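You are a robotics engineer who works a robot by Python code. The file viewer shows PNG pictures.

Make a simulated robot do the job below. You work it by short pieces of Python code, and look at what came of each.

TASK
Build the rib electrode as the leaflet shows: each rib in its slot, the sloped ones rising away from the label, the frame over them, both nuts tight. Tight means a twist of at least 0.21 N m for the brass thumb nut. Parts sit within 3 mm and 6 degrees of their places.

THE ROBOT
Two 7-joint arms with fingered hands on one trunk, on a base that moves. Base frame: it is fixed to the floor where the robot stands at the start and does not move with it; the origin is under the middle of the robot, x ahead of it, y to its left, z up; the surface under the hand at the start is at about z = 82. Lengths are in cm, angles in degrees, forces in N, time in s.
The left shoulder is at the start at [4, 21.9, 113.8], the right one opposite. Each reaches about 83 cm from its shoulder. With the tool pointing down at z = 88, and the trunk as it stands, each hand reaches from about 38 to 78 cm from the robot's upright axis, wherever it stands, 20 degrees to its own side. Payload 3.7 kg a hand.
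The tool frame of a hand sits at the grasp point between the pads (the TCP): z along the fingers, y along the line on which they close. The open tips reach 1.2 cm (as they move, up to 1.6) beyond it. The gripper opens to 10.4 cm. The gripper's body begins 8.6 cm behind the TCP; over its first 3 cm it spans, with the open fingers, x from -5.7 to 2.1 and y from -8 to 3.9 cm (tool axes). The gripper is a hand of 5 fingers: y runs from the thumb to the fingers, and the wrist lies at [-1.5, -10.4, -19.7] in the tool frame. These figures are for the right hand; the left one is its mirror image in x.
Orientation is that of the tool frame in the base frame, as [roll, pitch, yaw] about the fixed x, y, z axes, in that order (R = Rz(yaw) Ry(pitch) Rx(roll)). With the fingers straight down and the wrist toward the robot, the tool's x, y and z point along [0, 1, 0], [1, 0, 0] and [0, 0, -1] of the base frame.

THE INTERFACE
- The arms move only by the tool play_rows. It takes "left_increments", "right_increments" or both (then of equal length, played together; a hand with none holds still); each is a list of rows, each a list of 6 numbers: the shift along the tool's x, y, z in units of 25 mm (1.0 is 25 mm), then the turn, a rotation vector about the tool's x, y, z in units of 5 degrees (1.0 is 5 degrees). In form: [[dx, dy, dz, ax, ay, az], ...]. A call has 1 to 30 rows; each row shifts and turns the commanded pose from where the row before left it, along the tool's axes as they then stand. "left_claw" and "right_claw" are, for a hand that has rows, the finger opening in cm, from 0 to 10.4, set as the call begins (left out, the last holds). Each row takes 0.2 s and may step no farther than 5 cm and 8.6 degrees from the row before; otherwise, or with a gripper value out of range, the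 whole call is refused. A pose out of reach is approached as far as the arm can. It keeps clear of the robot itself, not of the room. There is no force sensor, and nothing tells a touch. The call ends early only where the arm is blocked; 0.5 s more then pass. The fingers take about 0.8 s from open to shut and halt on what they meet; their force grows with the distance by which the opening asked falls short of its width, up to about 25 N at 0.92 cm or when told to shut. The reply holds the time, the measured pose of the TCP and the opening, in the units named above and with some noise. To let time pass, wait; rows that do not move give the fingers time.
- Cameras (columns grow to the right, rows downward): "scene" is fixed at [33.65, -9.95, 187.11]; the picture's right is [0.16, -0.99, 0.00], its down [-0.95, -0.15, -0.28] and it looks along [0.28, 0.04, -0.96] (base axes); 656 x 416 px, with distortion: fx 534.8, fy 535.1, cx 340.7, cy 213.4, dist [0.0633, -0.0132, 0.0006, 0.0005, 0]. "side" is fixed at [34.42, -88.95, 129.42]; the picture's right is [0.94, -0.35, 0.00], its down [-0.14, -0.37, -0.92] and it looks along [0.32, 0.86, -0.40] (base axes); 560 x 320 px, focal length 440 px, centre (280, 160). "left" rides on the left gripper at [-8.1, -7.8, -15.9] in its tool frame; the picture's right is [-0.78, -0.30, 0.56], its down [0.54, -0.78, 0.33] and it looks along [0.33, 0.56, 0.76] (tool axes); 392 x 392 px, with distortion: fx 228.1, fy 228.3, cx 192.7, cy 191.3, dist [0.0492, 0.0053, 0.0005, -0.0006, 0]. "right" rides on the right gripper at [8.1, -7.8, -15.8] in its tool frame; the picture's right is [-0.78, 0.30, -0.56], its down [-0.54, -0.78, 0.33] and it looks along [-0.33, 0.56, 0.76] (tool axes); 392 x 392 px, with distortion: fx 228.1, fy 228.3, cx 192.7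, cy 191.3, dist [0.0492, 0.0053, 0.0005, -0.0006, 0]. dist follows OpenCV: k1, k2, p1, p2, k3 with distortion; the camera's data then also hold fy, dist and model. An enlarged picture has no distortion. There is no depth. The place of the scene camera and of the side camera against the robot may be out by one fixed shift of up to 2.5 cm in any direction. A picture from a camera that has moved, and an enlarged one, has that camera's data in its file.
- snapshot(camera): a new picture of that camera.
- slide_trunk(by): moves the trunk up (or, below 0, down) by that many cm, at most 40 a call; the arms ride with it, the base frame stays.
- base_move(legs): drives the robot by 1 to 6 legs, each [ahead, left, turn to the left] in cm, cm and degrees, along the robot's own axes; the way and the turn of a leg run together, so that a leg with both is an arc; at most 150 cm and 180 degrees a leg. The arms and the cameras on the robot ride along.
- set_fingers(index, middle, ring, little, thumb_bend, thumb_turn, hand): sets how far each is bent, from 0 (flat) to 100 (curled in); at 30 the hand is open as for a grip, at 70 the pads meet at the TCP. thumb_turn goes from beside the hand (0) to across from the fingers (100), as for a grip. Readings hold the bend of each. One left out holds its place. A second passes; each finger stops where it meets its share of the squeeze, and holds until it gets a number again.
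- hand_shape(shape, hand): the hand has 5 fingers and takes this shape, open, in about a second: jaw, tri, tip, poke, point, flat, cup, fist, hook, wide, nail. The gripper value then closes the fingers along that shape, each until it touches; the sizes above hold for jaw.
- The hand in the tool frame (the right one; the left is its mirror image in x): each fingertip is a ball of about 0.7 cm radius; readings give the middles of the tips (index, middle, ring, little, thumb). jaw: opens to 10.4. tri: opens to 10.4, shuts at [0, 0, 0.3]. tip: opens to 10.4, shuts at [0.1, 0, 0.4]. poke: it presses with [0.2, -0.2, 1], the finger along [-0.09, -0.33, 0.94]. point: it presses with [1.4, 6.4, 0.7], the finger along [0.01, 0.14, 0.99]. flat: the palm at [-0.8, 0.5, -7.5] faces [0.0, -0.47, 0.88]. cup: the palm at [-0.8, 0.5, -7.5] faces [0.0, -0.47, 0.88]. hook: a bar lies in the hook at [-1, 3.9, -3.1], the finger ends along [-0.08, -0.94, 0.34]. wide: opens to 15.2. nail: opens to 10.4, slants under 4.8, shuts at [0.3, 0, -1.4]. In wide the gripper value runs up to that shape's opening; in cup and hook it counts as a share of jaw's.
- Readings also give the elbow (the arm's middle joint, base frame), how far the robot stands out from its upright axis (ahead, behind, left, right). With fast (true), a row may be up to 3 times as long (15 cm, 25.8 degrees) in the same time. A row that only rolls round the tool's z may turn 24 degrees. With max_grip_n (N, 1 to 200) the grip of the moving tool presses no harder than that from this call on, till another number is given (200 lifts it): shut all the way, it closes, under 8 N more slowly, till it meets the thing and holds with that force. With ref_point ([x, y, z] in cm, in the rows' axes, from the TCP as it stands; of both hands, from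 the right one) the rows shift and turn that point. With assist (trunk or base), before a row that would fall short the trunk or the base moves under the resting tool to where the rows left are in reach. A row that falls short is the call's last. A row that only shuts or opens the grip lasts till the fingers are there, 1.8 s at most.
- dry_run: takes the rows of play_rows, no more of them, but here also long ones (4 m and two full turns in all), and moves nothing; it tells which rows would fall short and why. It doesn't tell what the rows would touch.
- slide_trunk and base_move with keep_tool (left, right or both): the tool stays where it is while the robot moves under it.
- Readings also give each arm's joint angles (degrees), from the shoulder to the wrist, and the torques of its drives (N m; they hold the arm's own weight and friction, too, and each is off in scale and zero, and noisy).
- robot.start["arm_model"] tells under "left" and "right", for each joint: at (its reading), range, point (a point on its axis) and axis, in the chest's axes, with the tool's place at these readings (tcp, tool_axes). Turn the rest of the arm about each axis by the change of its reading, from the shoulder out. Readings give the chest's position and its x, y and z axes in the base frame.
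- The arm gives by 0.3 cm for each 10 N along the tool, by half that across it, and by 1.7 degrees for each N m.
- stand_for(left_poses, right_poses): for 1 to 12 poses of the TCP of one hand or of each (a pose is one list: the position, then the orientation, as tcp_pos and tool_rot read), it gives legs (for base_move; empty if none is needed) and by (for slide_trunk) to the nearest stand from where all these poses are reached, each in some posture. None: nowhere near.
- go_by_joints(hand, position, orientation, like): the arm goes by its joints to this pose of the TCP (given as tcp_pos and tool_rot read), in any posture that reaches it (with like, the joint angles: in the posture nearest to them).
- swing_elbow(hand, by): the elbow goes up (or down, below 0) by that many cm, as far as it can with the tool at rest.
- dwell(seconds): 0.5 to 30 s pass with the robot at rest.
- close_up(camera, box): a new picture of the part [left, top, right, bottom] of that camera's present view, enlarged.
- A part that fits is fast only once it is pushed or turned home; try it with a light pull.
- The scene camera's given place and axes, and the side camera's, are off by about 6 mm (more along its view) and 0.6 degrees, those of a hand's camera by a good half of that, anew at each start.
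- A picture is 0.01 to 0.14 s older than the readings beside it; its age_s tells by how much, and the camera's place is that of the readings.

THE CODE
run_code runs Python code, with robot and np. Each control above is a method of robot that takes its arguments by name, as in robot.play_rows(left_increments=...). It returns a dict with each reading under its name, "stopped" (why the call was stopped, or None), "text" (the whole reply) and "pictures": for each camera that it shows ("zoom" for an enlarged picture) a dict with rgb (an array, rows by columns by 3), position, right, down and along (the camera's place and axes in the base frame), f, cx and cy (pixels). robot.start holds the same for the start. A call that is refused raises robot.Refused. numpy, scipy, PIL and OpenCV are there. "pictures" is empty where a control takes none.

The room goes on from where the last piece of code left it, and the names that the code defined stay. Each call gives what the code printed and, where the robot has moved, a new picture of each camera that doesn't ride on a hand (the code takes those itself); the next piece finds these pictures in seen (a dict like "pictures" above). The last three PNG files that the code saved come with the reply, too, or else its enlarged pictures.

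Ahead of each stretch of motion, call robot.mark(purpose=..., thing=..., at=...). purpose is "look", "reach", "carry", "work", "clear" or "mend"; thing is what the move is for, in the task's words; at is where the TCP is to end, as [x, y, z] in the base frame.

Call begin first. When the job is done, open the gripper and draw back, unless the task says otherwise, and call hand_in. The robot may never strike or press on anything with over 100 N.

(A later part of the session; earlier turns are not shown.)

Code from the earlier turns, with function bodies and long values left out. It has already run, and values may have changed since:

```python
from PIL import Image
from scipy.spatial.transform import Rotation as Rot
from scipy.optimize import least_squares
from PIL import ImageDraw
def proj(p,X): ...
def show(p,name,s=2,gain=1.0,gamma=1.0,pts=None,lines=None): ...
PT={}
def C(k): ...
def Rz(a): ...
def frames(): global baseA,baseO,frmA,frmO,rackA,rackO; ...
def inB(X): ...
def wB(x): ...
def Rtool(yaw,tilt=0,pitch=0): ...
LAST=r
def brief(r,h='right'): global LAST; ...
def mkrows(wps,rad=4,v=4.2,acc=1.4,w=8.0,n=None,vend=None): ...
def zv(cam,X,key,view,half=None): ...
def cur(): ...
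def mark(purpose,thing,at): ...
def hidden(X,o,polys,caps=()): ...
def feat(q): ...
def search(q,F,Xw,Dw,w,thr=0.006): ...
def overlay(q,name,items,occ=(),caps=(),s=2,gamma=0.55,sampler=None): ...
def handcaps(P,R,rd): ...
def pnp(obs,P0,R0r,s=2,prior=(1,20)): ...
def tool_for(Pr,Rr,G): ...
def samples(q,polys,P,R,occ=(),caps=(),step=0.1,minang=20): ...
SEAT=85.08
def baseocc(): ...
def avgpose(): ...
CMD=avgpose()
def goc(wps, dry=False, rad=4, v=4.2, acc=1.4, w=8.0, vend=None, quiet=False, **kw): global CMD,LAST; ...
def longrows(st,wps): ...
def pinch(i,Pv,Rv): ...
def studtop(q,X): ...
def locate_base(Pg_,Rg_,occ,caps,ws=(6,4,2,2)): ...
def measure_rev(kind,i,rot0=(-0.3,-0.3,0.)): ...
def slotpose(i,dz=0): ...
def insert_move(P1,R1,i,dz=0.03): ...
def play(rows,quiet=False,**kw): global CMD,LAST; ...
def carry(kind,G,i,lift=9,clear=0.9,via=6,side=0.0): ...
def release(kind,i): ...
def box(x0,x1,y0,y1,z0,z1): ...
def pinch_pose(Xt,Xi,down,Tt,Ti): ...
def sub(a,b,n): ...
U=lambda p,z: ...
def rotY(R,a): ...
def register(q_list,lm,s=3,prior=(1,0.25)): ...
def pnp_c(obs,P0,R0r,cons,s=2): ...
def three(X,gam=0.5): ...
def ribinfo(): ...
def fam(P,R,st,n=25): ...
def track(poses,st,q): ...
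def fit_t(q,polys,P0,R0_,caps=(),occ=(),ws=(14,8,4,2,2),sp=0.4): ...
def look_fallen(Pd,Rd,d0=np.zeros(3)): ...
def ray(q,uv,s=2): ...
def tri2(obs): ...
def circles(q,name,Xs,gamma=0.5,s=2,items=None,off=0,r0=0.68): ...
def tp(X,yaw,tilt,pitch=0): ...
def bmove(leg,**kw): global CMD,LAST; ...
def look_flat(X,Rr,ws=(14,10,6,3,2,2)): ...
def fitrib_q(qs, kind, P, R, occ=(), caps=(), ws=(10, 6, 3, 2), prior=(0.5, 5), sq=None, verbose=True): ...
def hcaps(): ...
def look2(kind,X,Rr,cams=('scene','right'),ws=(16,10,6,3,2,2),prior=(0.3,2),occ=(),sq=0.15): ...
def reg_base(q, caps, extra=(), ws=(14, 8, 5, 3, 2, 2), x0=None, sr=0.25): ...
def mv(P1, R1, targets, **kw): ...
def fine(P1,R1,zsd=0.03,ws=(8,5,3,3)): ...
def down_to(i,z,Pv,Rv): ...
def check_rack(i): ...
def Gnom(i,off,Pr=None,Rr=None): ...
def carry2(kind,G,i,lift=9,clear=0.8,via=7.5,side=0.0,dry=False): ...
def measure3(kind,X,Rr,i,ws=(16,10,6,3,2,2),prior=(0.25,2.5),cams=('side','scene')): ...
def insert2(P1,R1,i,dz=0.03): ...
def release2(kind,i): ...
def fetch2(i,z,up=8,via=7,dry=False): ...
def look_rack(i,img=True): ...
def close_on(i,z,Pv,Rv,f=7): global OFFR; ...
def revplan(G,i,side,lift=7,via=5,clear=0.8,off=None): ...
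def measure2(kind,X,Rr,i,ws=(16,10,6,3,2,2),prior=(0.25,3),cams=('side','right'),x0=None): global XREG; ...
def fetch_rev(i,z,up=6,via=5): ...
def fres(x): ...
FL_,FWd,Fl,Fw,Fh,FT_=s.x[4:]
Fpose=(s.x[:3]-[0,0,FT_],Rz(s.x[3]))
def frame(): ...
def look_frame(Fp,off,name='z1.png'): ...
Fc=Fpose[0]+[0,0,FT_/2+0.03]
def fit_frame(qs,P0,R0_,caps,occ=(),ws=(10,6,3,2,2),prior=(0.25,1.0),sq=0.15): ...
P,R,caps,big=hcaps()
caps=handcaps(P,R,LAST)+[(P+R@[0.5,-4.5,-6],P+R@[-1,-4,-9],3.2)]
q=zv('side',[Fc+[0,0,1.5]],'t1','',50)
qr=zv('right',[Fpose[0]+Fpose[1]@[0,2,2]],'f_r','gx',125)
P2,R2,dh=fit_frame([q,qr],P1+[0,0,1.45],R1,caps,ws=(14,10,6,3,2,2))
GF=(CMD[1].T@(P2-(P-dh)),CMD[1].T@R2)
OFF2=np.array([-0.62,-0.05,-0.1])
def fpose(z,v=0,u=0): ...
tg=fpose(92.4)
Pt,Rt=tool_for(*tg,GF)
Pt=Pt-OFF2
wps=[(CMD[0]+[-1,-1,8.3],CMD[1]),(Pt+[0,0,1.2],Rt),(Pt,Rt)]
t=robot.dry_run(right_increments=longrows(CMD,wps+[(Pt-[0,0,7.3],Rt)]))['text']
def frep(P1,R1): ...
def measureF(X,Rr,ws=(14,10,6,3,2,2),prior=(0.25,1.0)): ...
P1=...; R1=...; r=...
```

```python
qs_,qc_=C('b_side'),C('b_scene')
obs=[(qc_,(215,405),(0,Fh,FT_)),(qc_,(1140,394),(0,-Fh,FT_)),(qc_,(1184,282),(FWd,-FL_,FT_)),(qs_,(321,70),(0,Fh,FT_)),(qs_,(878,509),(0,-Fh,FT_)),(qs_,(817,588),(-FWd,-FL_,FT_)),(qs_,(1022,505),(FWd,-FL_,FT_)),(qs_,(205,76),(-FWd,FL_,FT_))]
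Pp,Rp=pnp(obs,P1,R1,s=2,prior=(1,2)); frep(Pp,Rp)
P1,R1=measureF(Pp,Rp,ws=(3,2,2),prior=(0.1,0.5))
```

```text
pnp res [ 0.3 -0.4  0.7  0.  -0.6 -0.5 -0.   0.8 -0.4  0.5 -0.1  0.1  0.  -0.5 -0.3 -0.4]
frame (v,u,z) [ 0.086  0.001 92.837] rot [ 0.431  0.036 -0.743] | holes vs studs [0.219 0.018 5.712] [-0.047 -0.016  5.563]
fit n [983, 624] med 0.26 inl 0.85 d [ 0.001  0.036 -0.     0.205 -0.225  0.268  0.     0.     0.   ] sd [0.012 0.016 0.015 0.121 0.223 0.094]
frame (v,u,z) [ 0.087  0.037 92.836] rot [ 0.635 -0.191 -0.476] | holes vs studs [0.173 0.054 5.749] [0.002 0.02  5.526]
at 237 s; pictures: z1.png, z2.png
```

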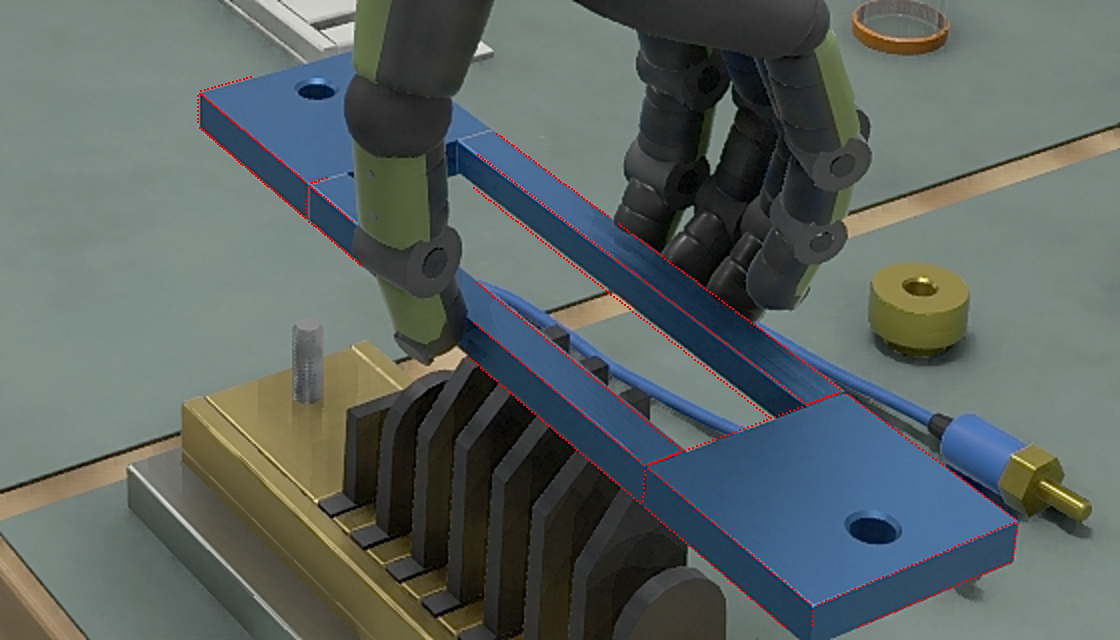

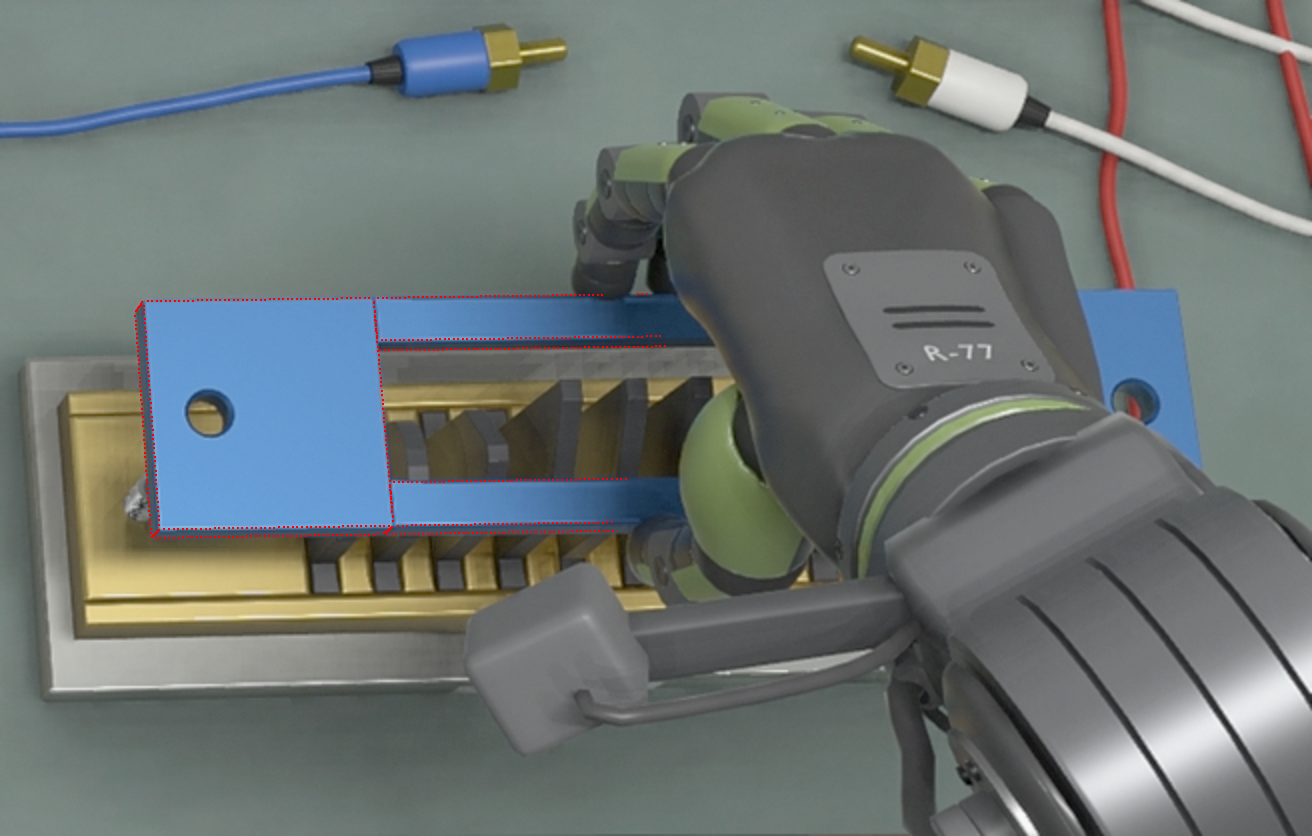

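```python
tg=fpose(87.9,v=0.01)
r=mv(P1,R1,[fpose(92.0,v=0.03),tg],rad=0.3,v=0.8,acc=0.25,w=2)
P1,R1=measureF(*tg,ws=(6,4,3,2,2),prior=(0.15,0.6))
```

```text
t 239.2 stopped None | pos [60.79, -34.81, 88.99] rot [-178.9, -1.7, 102.0] w 4.61 jaw [51.0, 51.0, 52.0, 56.0, 55.0, 100.0]
 tips [0.57, 3.04, 0.4] [-0.07, -3.0, 0.24] mid [-1.02, 3.19, 0.38] q [96.6, 103.8, -119.3, 131.0, -128.6, 42.9, -139.7] elbow [28.53, -55.19, 117.57]
 tau [3.61, -2.32, 6.17, 1.51, -0.44, -0.88, 0.0] base [21.17, -2.67, 9.8] chest [21.21, -2.63, 119.26]
9 rows; cam-cmd [-0.362  0.11   0.109] read-cmd [-0.387 -0.119  0.059] [-0.187  0.277 -0.036]
fit n [770, 571] med 0.23 inl 0.86 d [-0.054  0.022 -0.125 -0.689  0.021  0.541  0.     0.     0.   ] sd [0.014 0.019 0.02  0.146 0.269 0.106]
frame (v,u,z) [-0.044  0.022 87.775] rot [-0.689  0.021  0.541] | holes vs studs [-0.141  0.039  0.45 ] [0.053 0.005 0.702]
at 239 s; pictures: scene, side, z1.png, z2.png
```

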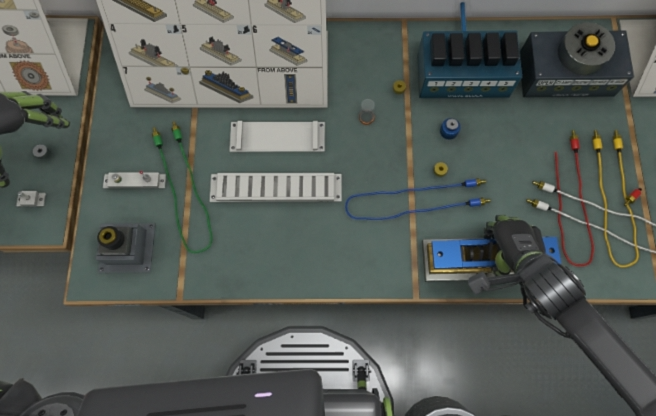

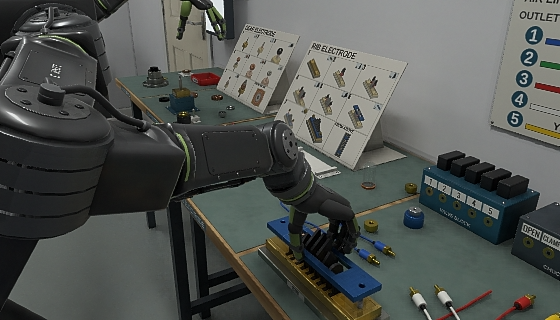

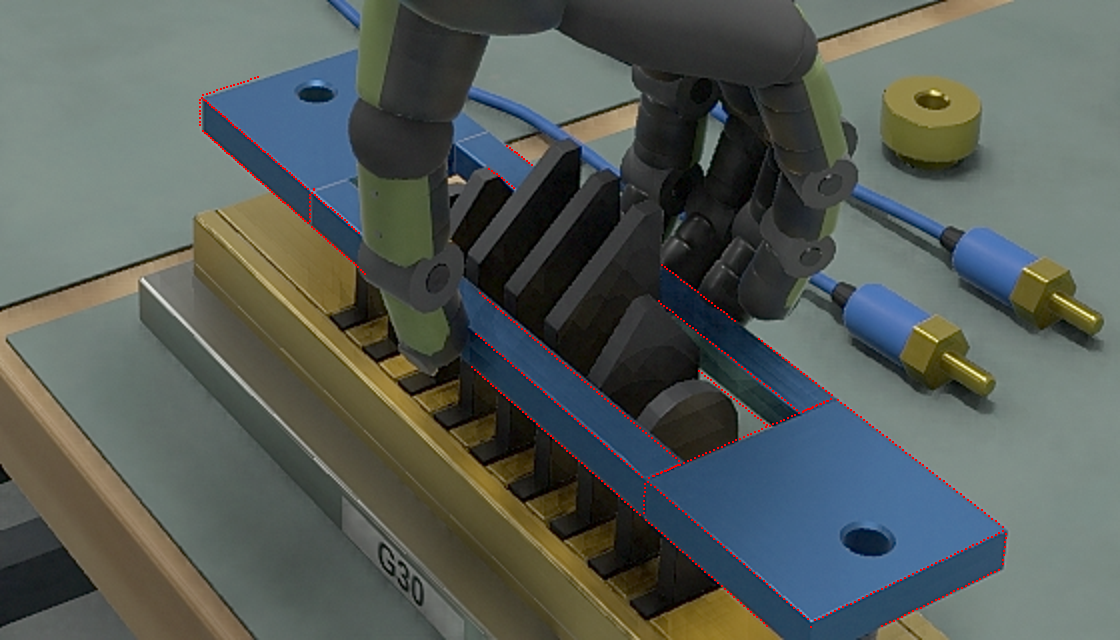

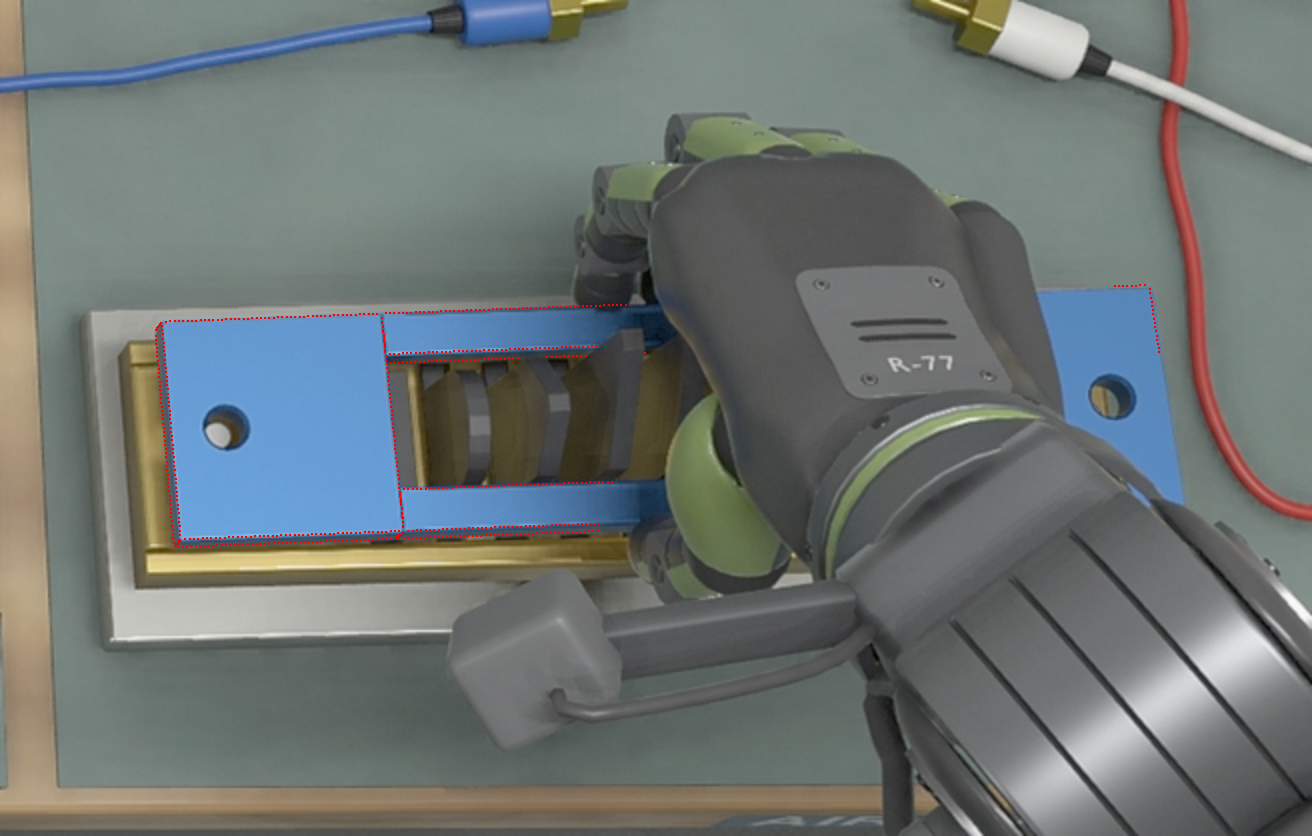

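```python
qs_,qc_=C('b_side'),C('b_scene')
HL=tri2([(qc_,(226,427),0),(qs_,(317,90),0)]); HR=tri2([(qc_,(1112,396),0),(qs_,(867,538),0)])
print(inB(HL),inB(HR),inB(np.array(PT['studL'])),inB(np.array(PT['studR'])),proj(qc_,PT['studL'])*2)
a=zv('scene',[PT['studL']],'t1','bx',28); b=zv('right',[HL],'t2','bx',40)
circles(a,'z1.png',[np.array(PT['studL'])],r0=0.29); circles(b,'z2.png',[HL],r0=0.54,gamma=0.7)
c=zv('side',[PT['studR']],'t3','',40); circles(c,'z3.png',[np.array(PT['studR'])],r0=0.39,items=[(frame(),P1,R1)],gamma=0.6)
```

```text
miss [0.03, 0.03]
miss [0.01, 0.01]
[-0.083 10.308 88.596] [  0.029 -10.239  88.91 ] [-0.    10.262 87.202] [ -0.    -10.262  87.196] [[217.106 435.019]]
z1.png [658. 417.] 36
z2.png [385. 392.] 74
z3.png [560. 320.] 39
at 239 s; pictures: z1.png, z2.png, z3.png
```

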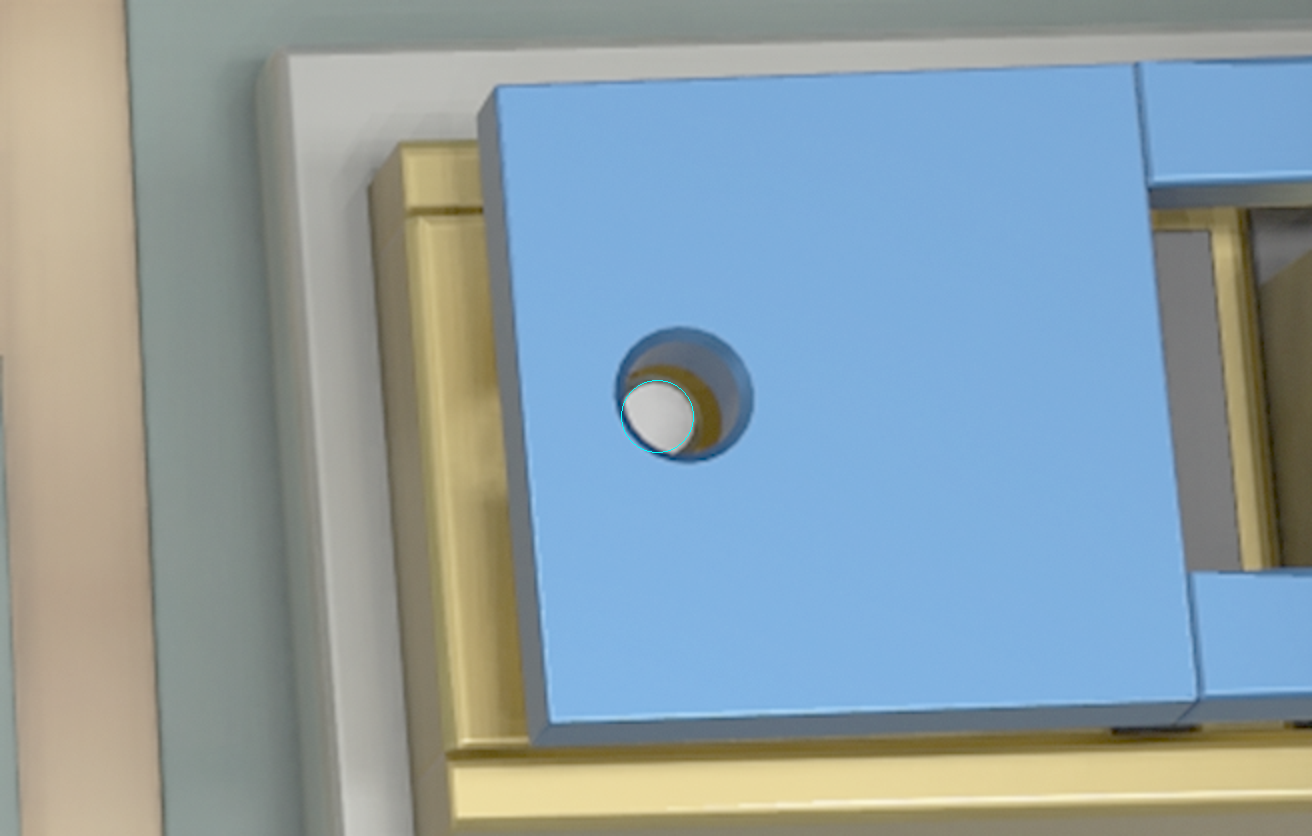

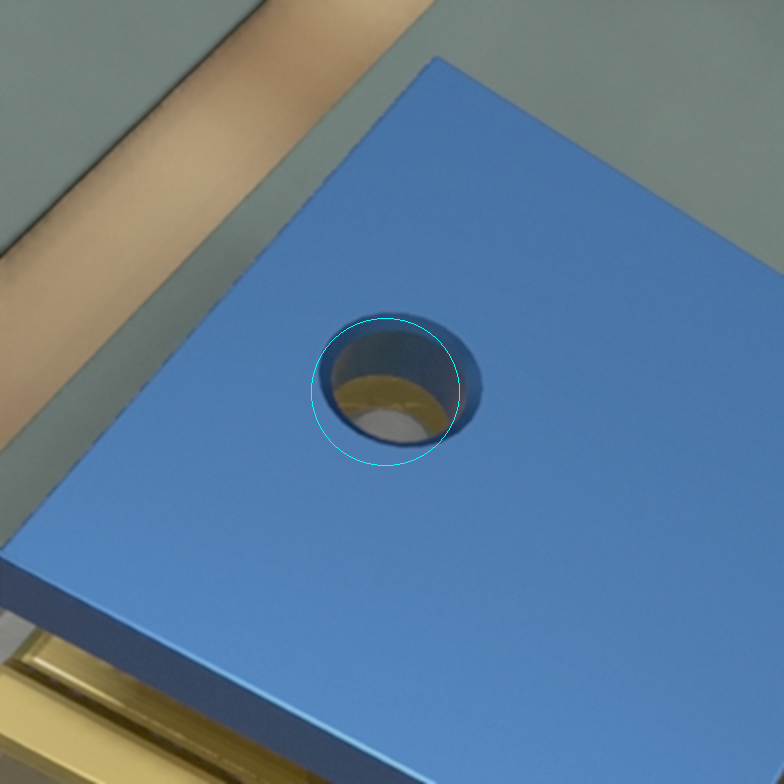

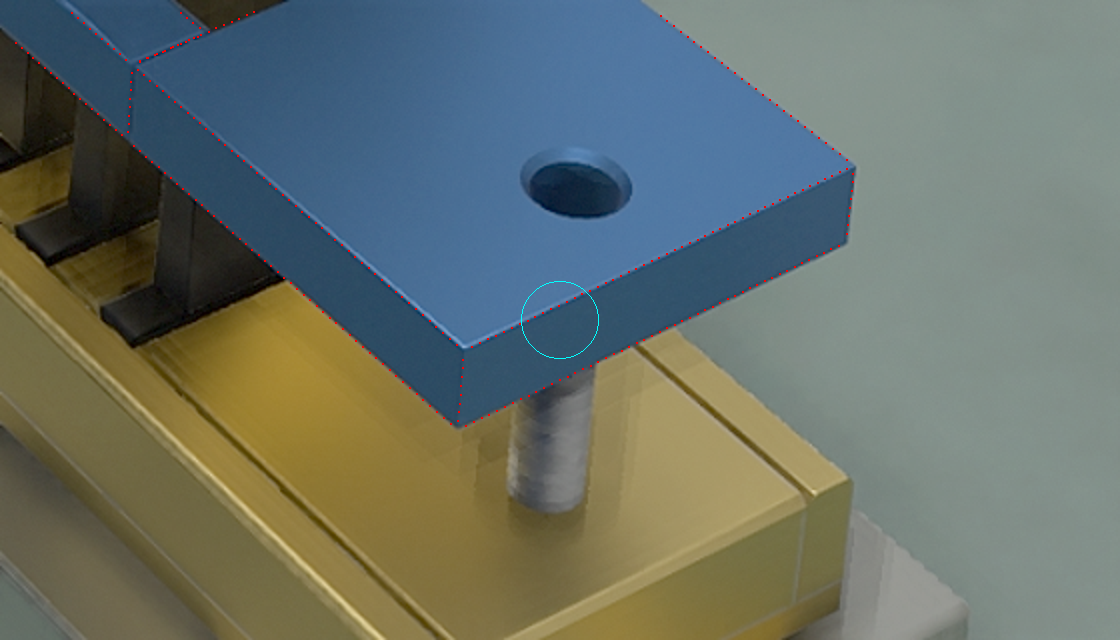

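```python
Pm=wB([-0.035,0.03,87.78]); Rm=Rz(baseA)@Rot.from_rotvec([-0.72,0,0.42],degrees=True).as_matrix()
tg=fpose(86.55)
P_,R_=CMD[0]+OFF2,CMD[1]; g=(R_.T@(Pm-P_),R_.T@Rm); w=[(lambda p:(p[0]-OFF2,p[1]))(tool_for(a,b,g)) for a,b in (fpose(87.62),tg)]
play(mkrows([CMD,w[0]],n=2)+mkrows(w,v=0.3,acc=0.15))
P1,R1=measureF(*tg,ws=(8,5,3,2,2),prior=(0.15,0.8))
```

```text
t 240.9 stopped None | pos [60.83, -34.92, 87.73] rot [-179.0, -2.1, 101.5] w 4.62 jaw [51.0, 51.0, 52.0, 56.0, 55.0, 100.0]
 tips [0.57, 3.04, 0.4] [0.04, -3.06, 0.3] mid [-1.02, 3.19, 0.38] q [95.8, 102.9, -121.2, 129.6, -130.9, 40.4, -137.6] elbow [28.69, -55.25, 117.74]
 tau [3.54, -2.13, 6.13, 0.92, -0.52, -0.79, 0.0] base [21.17, -2.67, 9.8] chest [21.21, -2.62, 119.26]
fit n [610, 579] med 0.28 inl 0.89 d [-0.013 -0.05  -0.033  1.649  0.15  -0.31   0.     0.     0.   ] sd [0.015 0.018 0.021 0.16  0.334 0.111]
frame (v,u,z) [-0.013 -0.05  86.517] rot [ 1.649  0.15  -0.31 ] | holes vs studs [ 0.043 -0.037 -0.389] [-0.069 -0.064 -0.975]
at 241 s; pictures: scene, side, z1.png, z2.png
```

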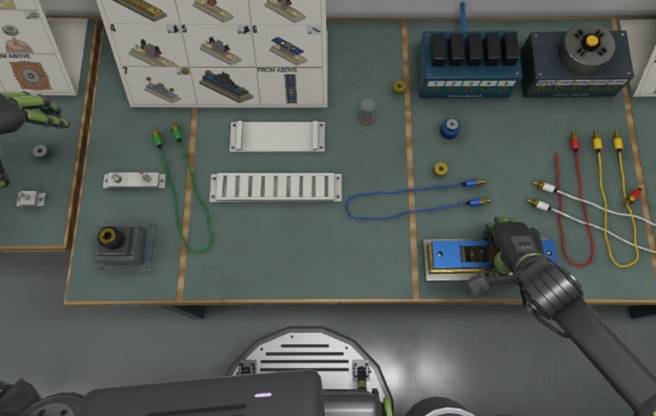

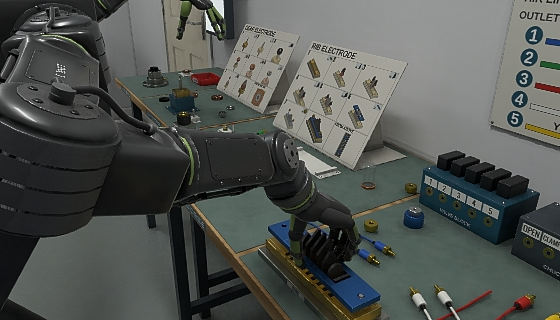

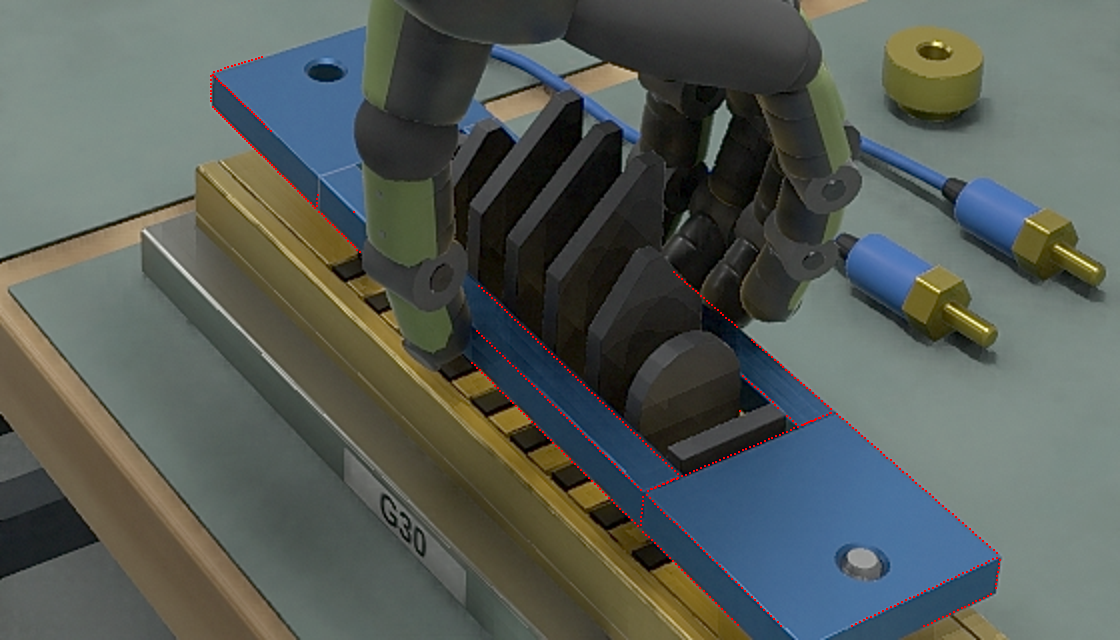

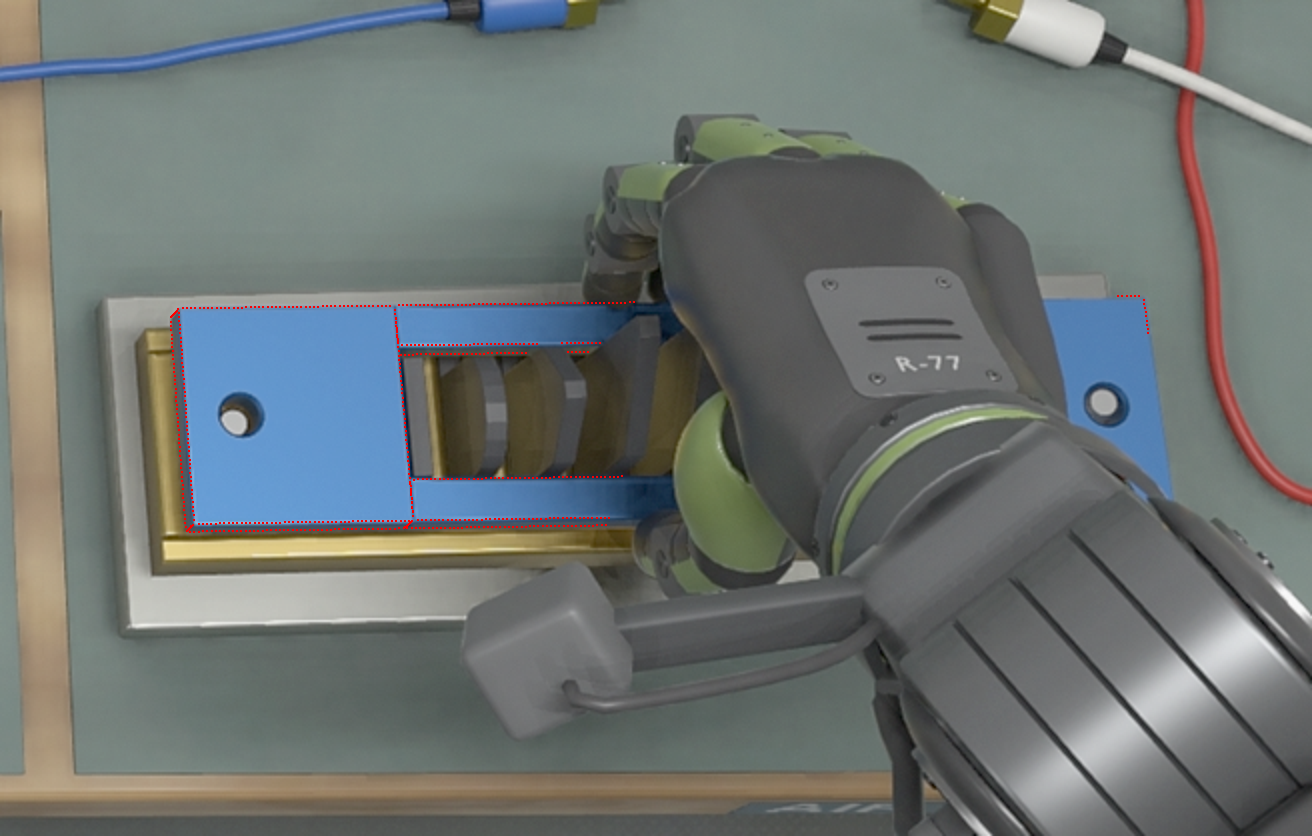

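```python
Rm=Rz(baseA)@Rot.from_rotvec([1.0,0.1,-0.2],degrees=True).as_matrix(); tg=fpose(SEAT+0.02)
P_,R_=CMD[0]+OFF2,CMD[1]; g=(R_.T@(P1-P_),R_.T@Rm); w=[(lambda p:(p[0]-OFF2,p[1]))(tool_for(a,b,g)) for a,b in (fpose(86.35),tg)]
play(mkrows([CMD,w[0]],n=2)+mkrows(w,v=0.35,acc=0.15))
P1,R1=measureF(*tg,ws=(8,5,3,2,2),prior=(0.15,0.8))
```

```text
t 242.8 stopped None | pos [60.95, -34.74, 86.25] rot [-178.8, -1.4, 101.5] w 4.62 jaw [51.0, 51.0, 52.0, 56.0, 55.0, 100.0]
 tips [0.51, 3.09, 0.36] [0.04, -3.06, 0.3] mid [-1.02, 3.19, 0.38] q [95.0, 101.1, -123.8, 128.9, -136.1, 38.9, -133.3] elbow [29.7, -55.04, 117.65]
 tau [3.72, -2.38, 5.88, 1.66, -0.45, -0.71, 0.01] base [21.17, -2.67, 9.8] chest [21.2, -2.63, 119.26]
fit n [587, 553] med 0.25 inl 0.95 d [-0.012 -0.004  0.037  0.319  0.274 -0.33   0.     0.     0.   ] sd [0.014 0.016 0.023 0.163 0.338 0.1  ]
frame (v,u,z) [-0.012 -0.004 85.137] rot [ 0.319  0.274 -0.33 ] | holes vs studs [ 0.047  0.014 -2.008] [-0.071 -0.022 -2.117]
at 243 s; pictures: scene, side, z1.png, z2.png
```

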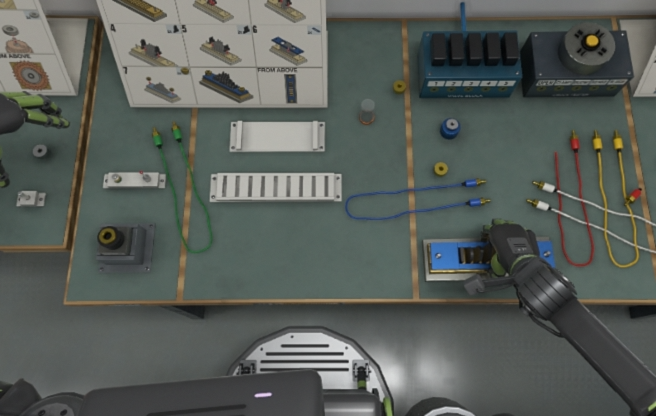

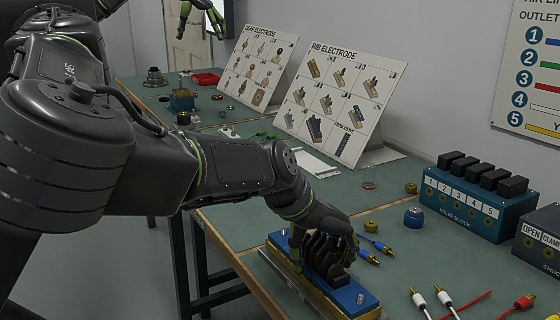

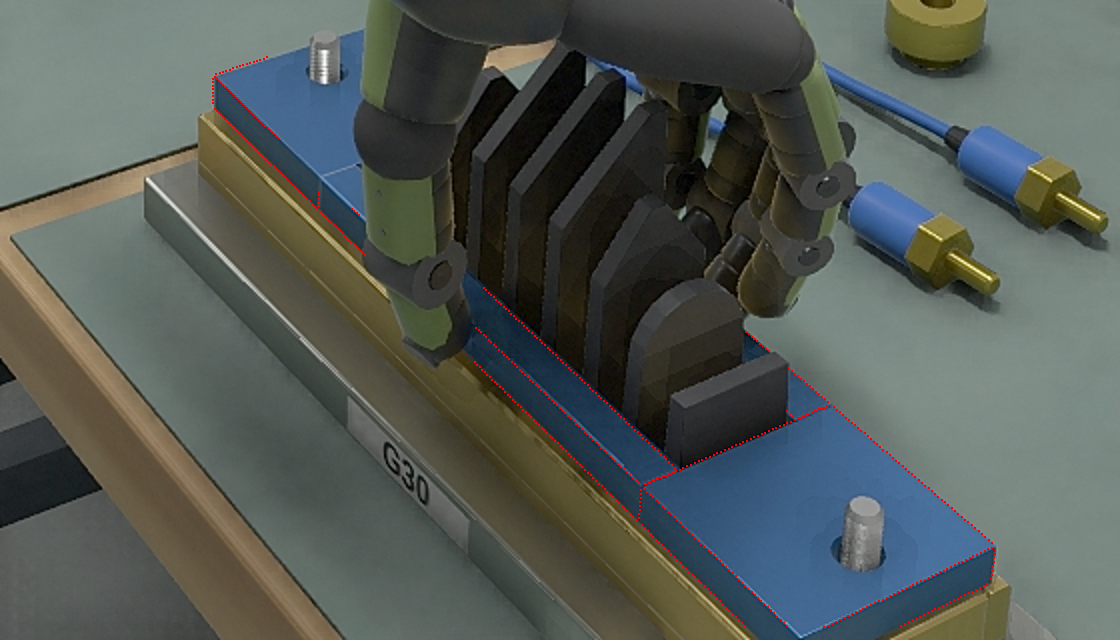

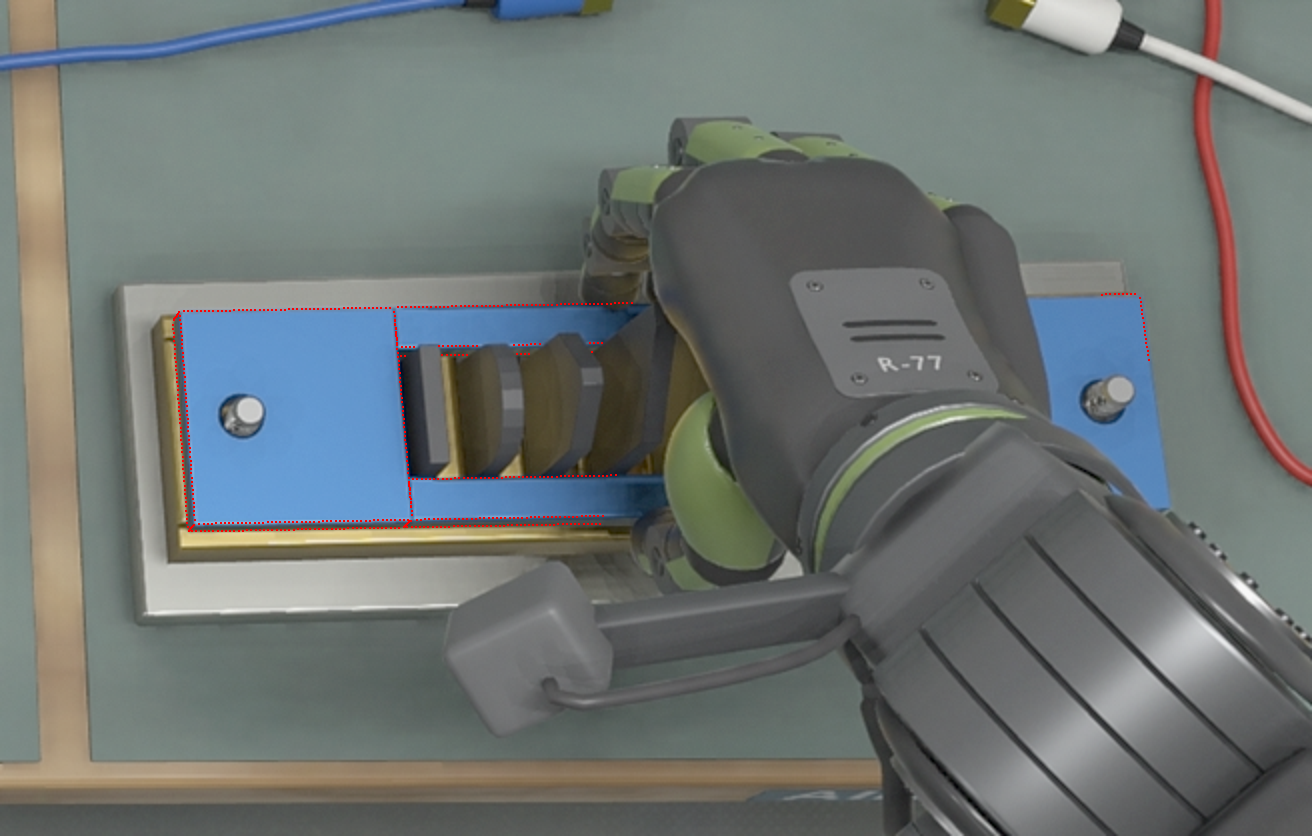

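```python
mark('clear','frame',CMD[0]+[0,0,8])
r=play([[0]*6],right_claw=7.0,quiet=True)
OFFN=np.array([-0.42,-0.1,-0.17]); Rn=Rtool(0); TP=np.array([0,0.1,0.8]); Nn=np.array(PT['nutN']); Pg=Nn-[0,0,0.58]-Rn@TP
mark('reach','brass thumb nut',Pg)
wps=[(CMD[0]+[0,0,8.6],CMD[1]),(Pg-OFFN+[-3,-1.5,10],Rn),(Pg-OFFN+[0,0,6],Rn)]
r=goc(wps,rad=[1.8,3])
r=robot.hand_shape(shape='tri',hand='right'); brief(r); print(r['right_fingertips'])
P1,R1=measureF(*fpose(SEAT),ws=(4,3,2,2),prior=(0.1,0.5))
q=zv('scene',[np.array(PT['nutF'])+[0,-4,2]],'v_c','',55); show(q,'z2.png',gamma=0.7)
q=zv('side',[np.array(PT['nutF'])+[0,-4,2]],'v_s','',60); show(q,'z3.png',gamma=0.7)
```

```text
t 246.6 stopped None | pos [77.74, -23.93, 89.9] rot [-179.8, 0.4, 89.9] w 7.17 jaw [43.0, 43.0, 43.0, 45.0, 42.0, 99.0]
 tips [0.58, 4.26, 0.39] [0.04, -4.27, 0.3] mid [-1.08, 4.24, 0.35] q [90.2, 61.1, -110.3, 106.6, -133.8, 55.0, -105.8] elbow [50.03, -46.96, 119.81]
 tau [11.64, -1.17, 6.38, -0.6, -0.68, -0.39, -0.01] base [21.17, -2.67, 9.8] chest [21.42, -2.57, 120.14]
10 rows; cam-cmd [-0.433  0.142 -0.168] read-cmd [-0.322 -0.057 -0.13 ] [-0.4    0.2   -0.101]
t 247.5 stopped None | pos [77.72, -23.93, 89.9] rot [-179.9, 0.4, 89.9] w 9.48 tri [31.0, 31.0, 93.0, 93.0, 35.0, 98.0]
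 tips [0.9, 5.86, 0.24] [-0.05, -5.9, 0.17] mid [-0.97, 5.8, 0.42] q [90.2, 61.2, -110.3, 106.7, -133.9, 55.0, -105.8] elbow [50.03, -46.96, 119.81]
 tau [12.05, -0.6, 6.41, -0.28, -0.57, -0.28, -0.06] base [21.17, -2.67, 9.8] chest [21.42, -2.58, 120.14]
[[0.9, 5.86, 0.24], [-0.97, 5.8, 0.42], [-2.51, -0.79, -5.19], [-3.57, -0.93, -5.74], [-0.05, -5.9, 0.17]]
fit n [842, 843] med 0.26 inl 0.9 d [-0.033 -0.051  0.056 -0.098 -0.098 -0.42   0.     0.     0.   ] sd [0.011 0.023 0.019 0.094 0.252 0.072]
frame (v,u,z) [-0.033 -0.051 85.136] rot [-0.098 -0.098 -0.42 ] | holes vs studs [ 0.042 -0.033 -2.084] [-0.108 -0.069 -2.043]
at 251 s; pictures: scene, side, z1.png, z2.png, z3.png
```

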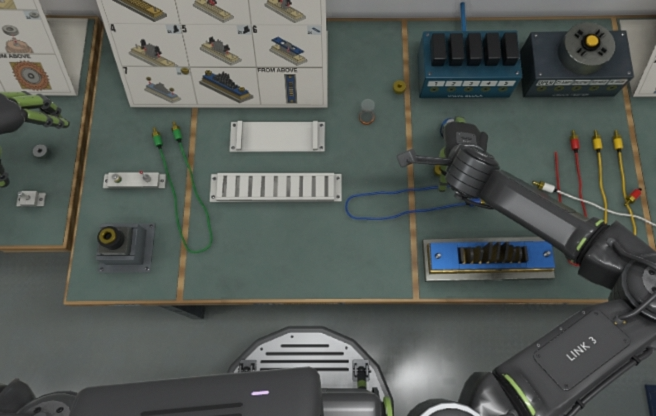

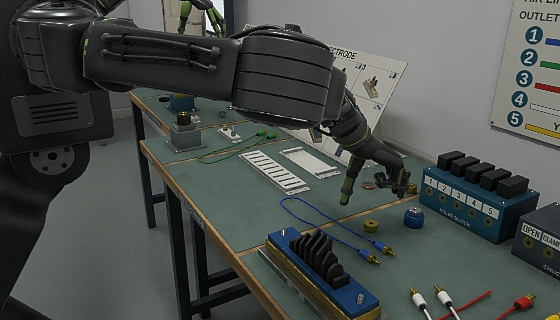

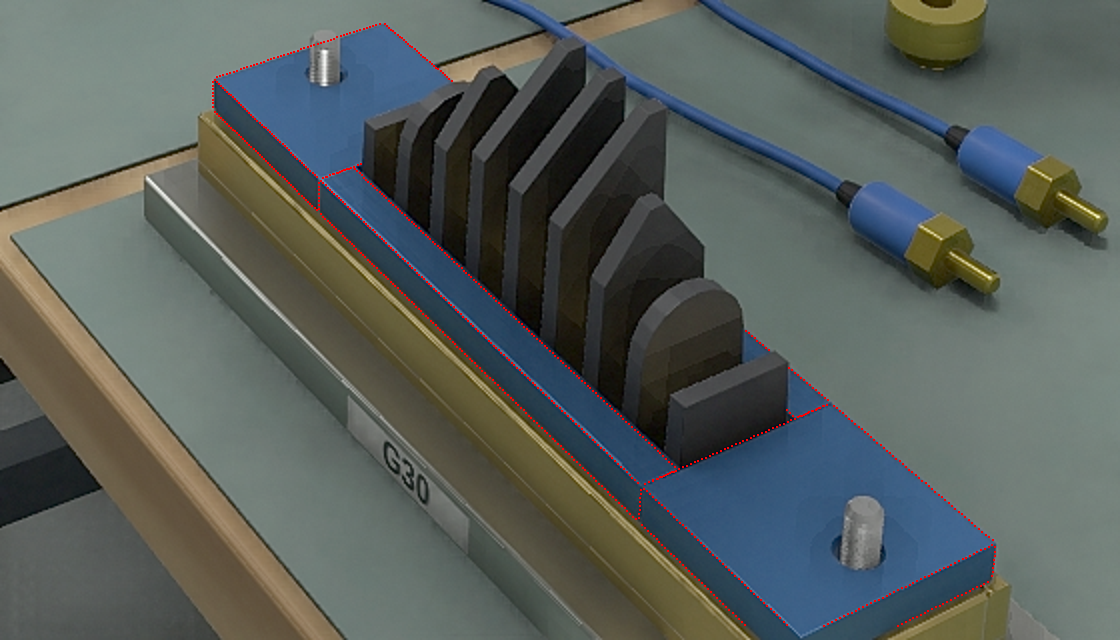

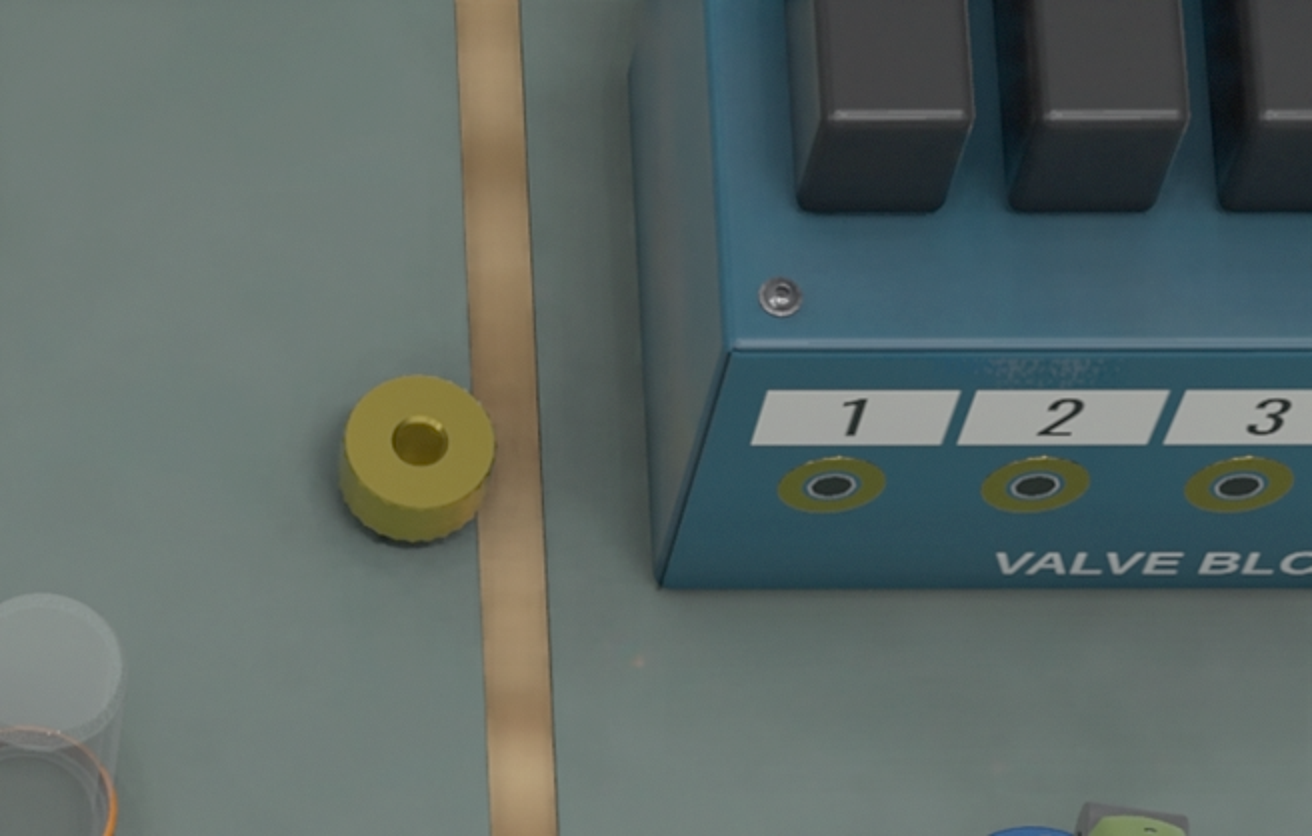

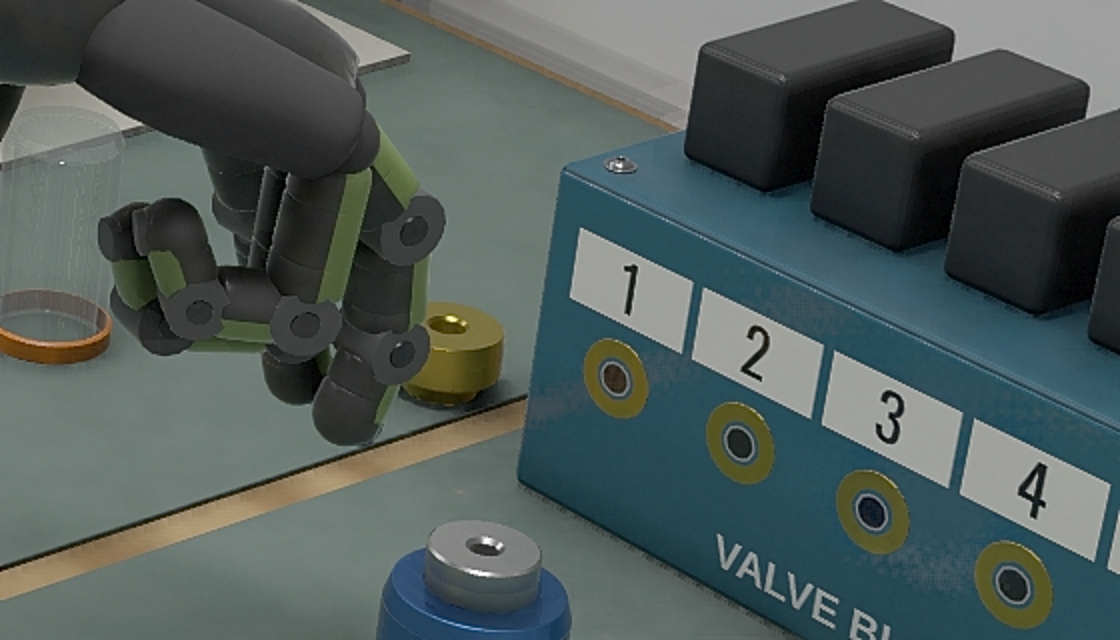

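```python
print(tri2([(C('v_c'),(660,588),0),(C('v_s'),(518,482),0)]),tri2([(C('v_c'),(730,346),0),(C('v_s'),(563,170),0)]),tri2([(C('v_c'),(420,441),0),(C('v_s'),(449,324),0)]),tri2([(C('v_c'),(826,116),0),(C('v_s'),(700,47),0)]))
NR,NH,NCR,NC,NHR=1.225,1.28,0.84,0.52,0.46
def nut_samples(q,P,R,caps=(),occ=(),hole=True):
    # origin: middle of the top face; z up
    c=R.T@(q['position']-P); a0=np.arctan2(c[1],c[0]); X=[];D=[]
    def arc(r,z,a,b,n):
        for t in np.linspace(a,b,n): X.append([r*np.cos(t),r*np.sin(t),z]); D.append([-np.sin(t),np.cos(t),0])
    arc(NR-0.02,0,a0,a0+2*np.pi*47/48,48); arc(NR-0.01,-NH,a0-1.45,a0+1.45,22)
    if hole: arc(NHR,0,a0,a0+2*np.pi*15/16,16)
    for s in(-1,1):
        for z in np.linspace(-0.15,-NH+0.15,6): t=a0+s*np.pi/2; X.append([NR*np.cos(t),NR*np.sin(t),z]); D.append([0,0,1])
    el=np.arctan2(c[2],np.hypot(c[0],c[1]))
    if NC/np.tan(el)>NR-NCR+0.08: arc(NCR,-NH-NC,a0-0.6,a0+0.6,8)
    X,D=np.array(X),np.array(D,float); k=~hidden(X@R.T+P,q['position'],occ,caps); return X[k],D[k]
def drawnut(q,name,P,R,caps=(),gamma=0.7,extra=(),s=2):
    overlay(q,name,list(extra),gamma=gamma,s=s); im=Image.open(name); d=ImageDraw.Draw(im); X,D=nut_samples(q,P,R,caps)
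    if len(X):
        for u in proj(q,X@R.T+P)*s: d.rectangle([u[0]-1,u[1]-1,u[0],u[1]],fill=(255,0,0))
    im.save(name)
q=zv('side',[Nn-[0,0,0.9]],'n_s','',24); drawnut(q,'z1.png',Nn,np.eye(3))
q=zv('right',[Nn-[0,0,0.9]],'n_r','dx',33); drawnut(q,'z2.png',Nn+cur()[0]-CMD[0]-OFFN,np.eye(3))
```

```text
miss [0.01, 0.01]
miss [0.03, 0.03]
miss [0.02, 0.02]
miss [0.04, 0.04]
[ 93.931 -17.769  81.89 ] [ 93.978 -17.718  90.085] [ 95.148 -13.006  83.635] [ 96.665 -18.511  93.104]
at 254 s; pictures: z1.png, z2.png
```

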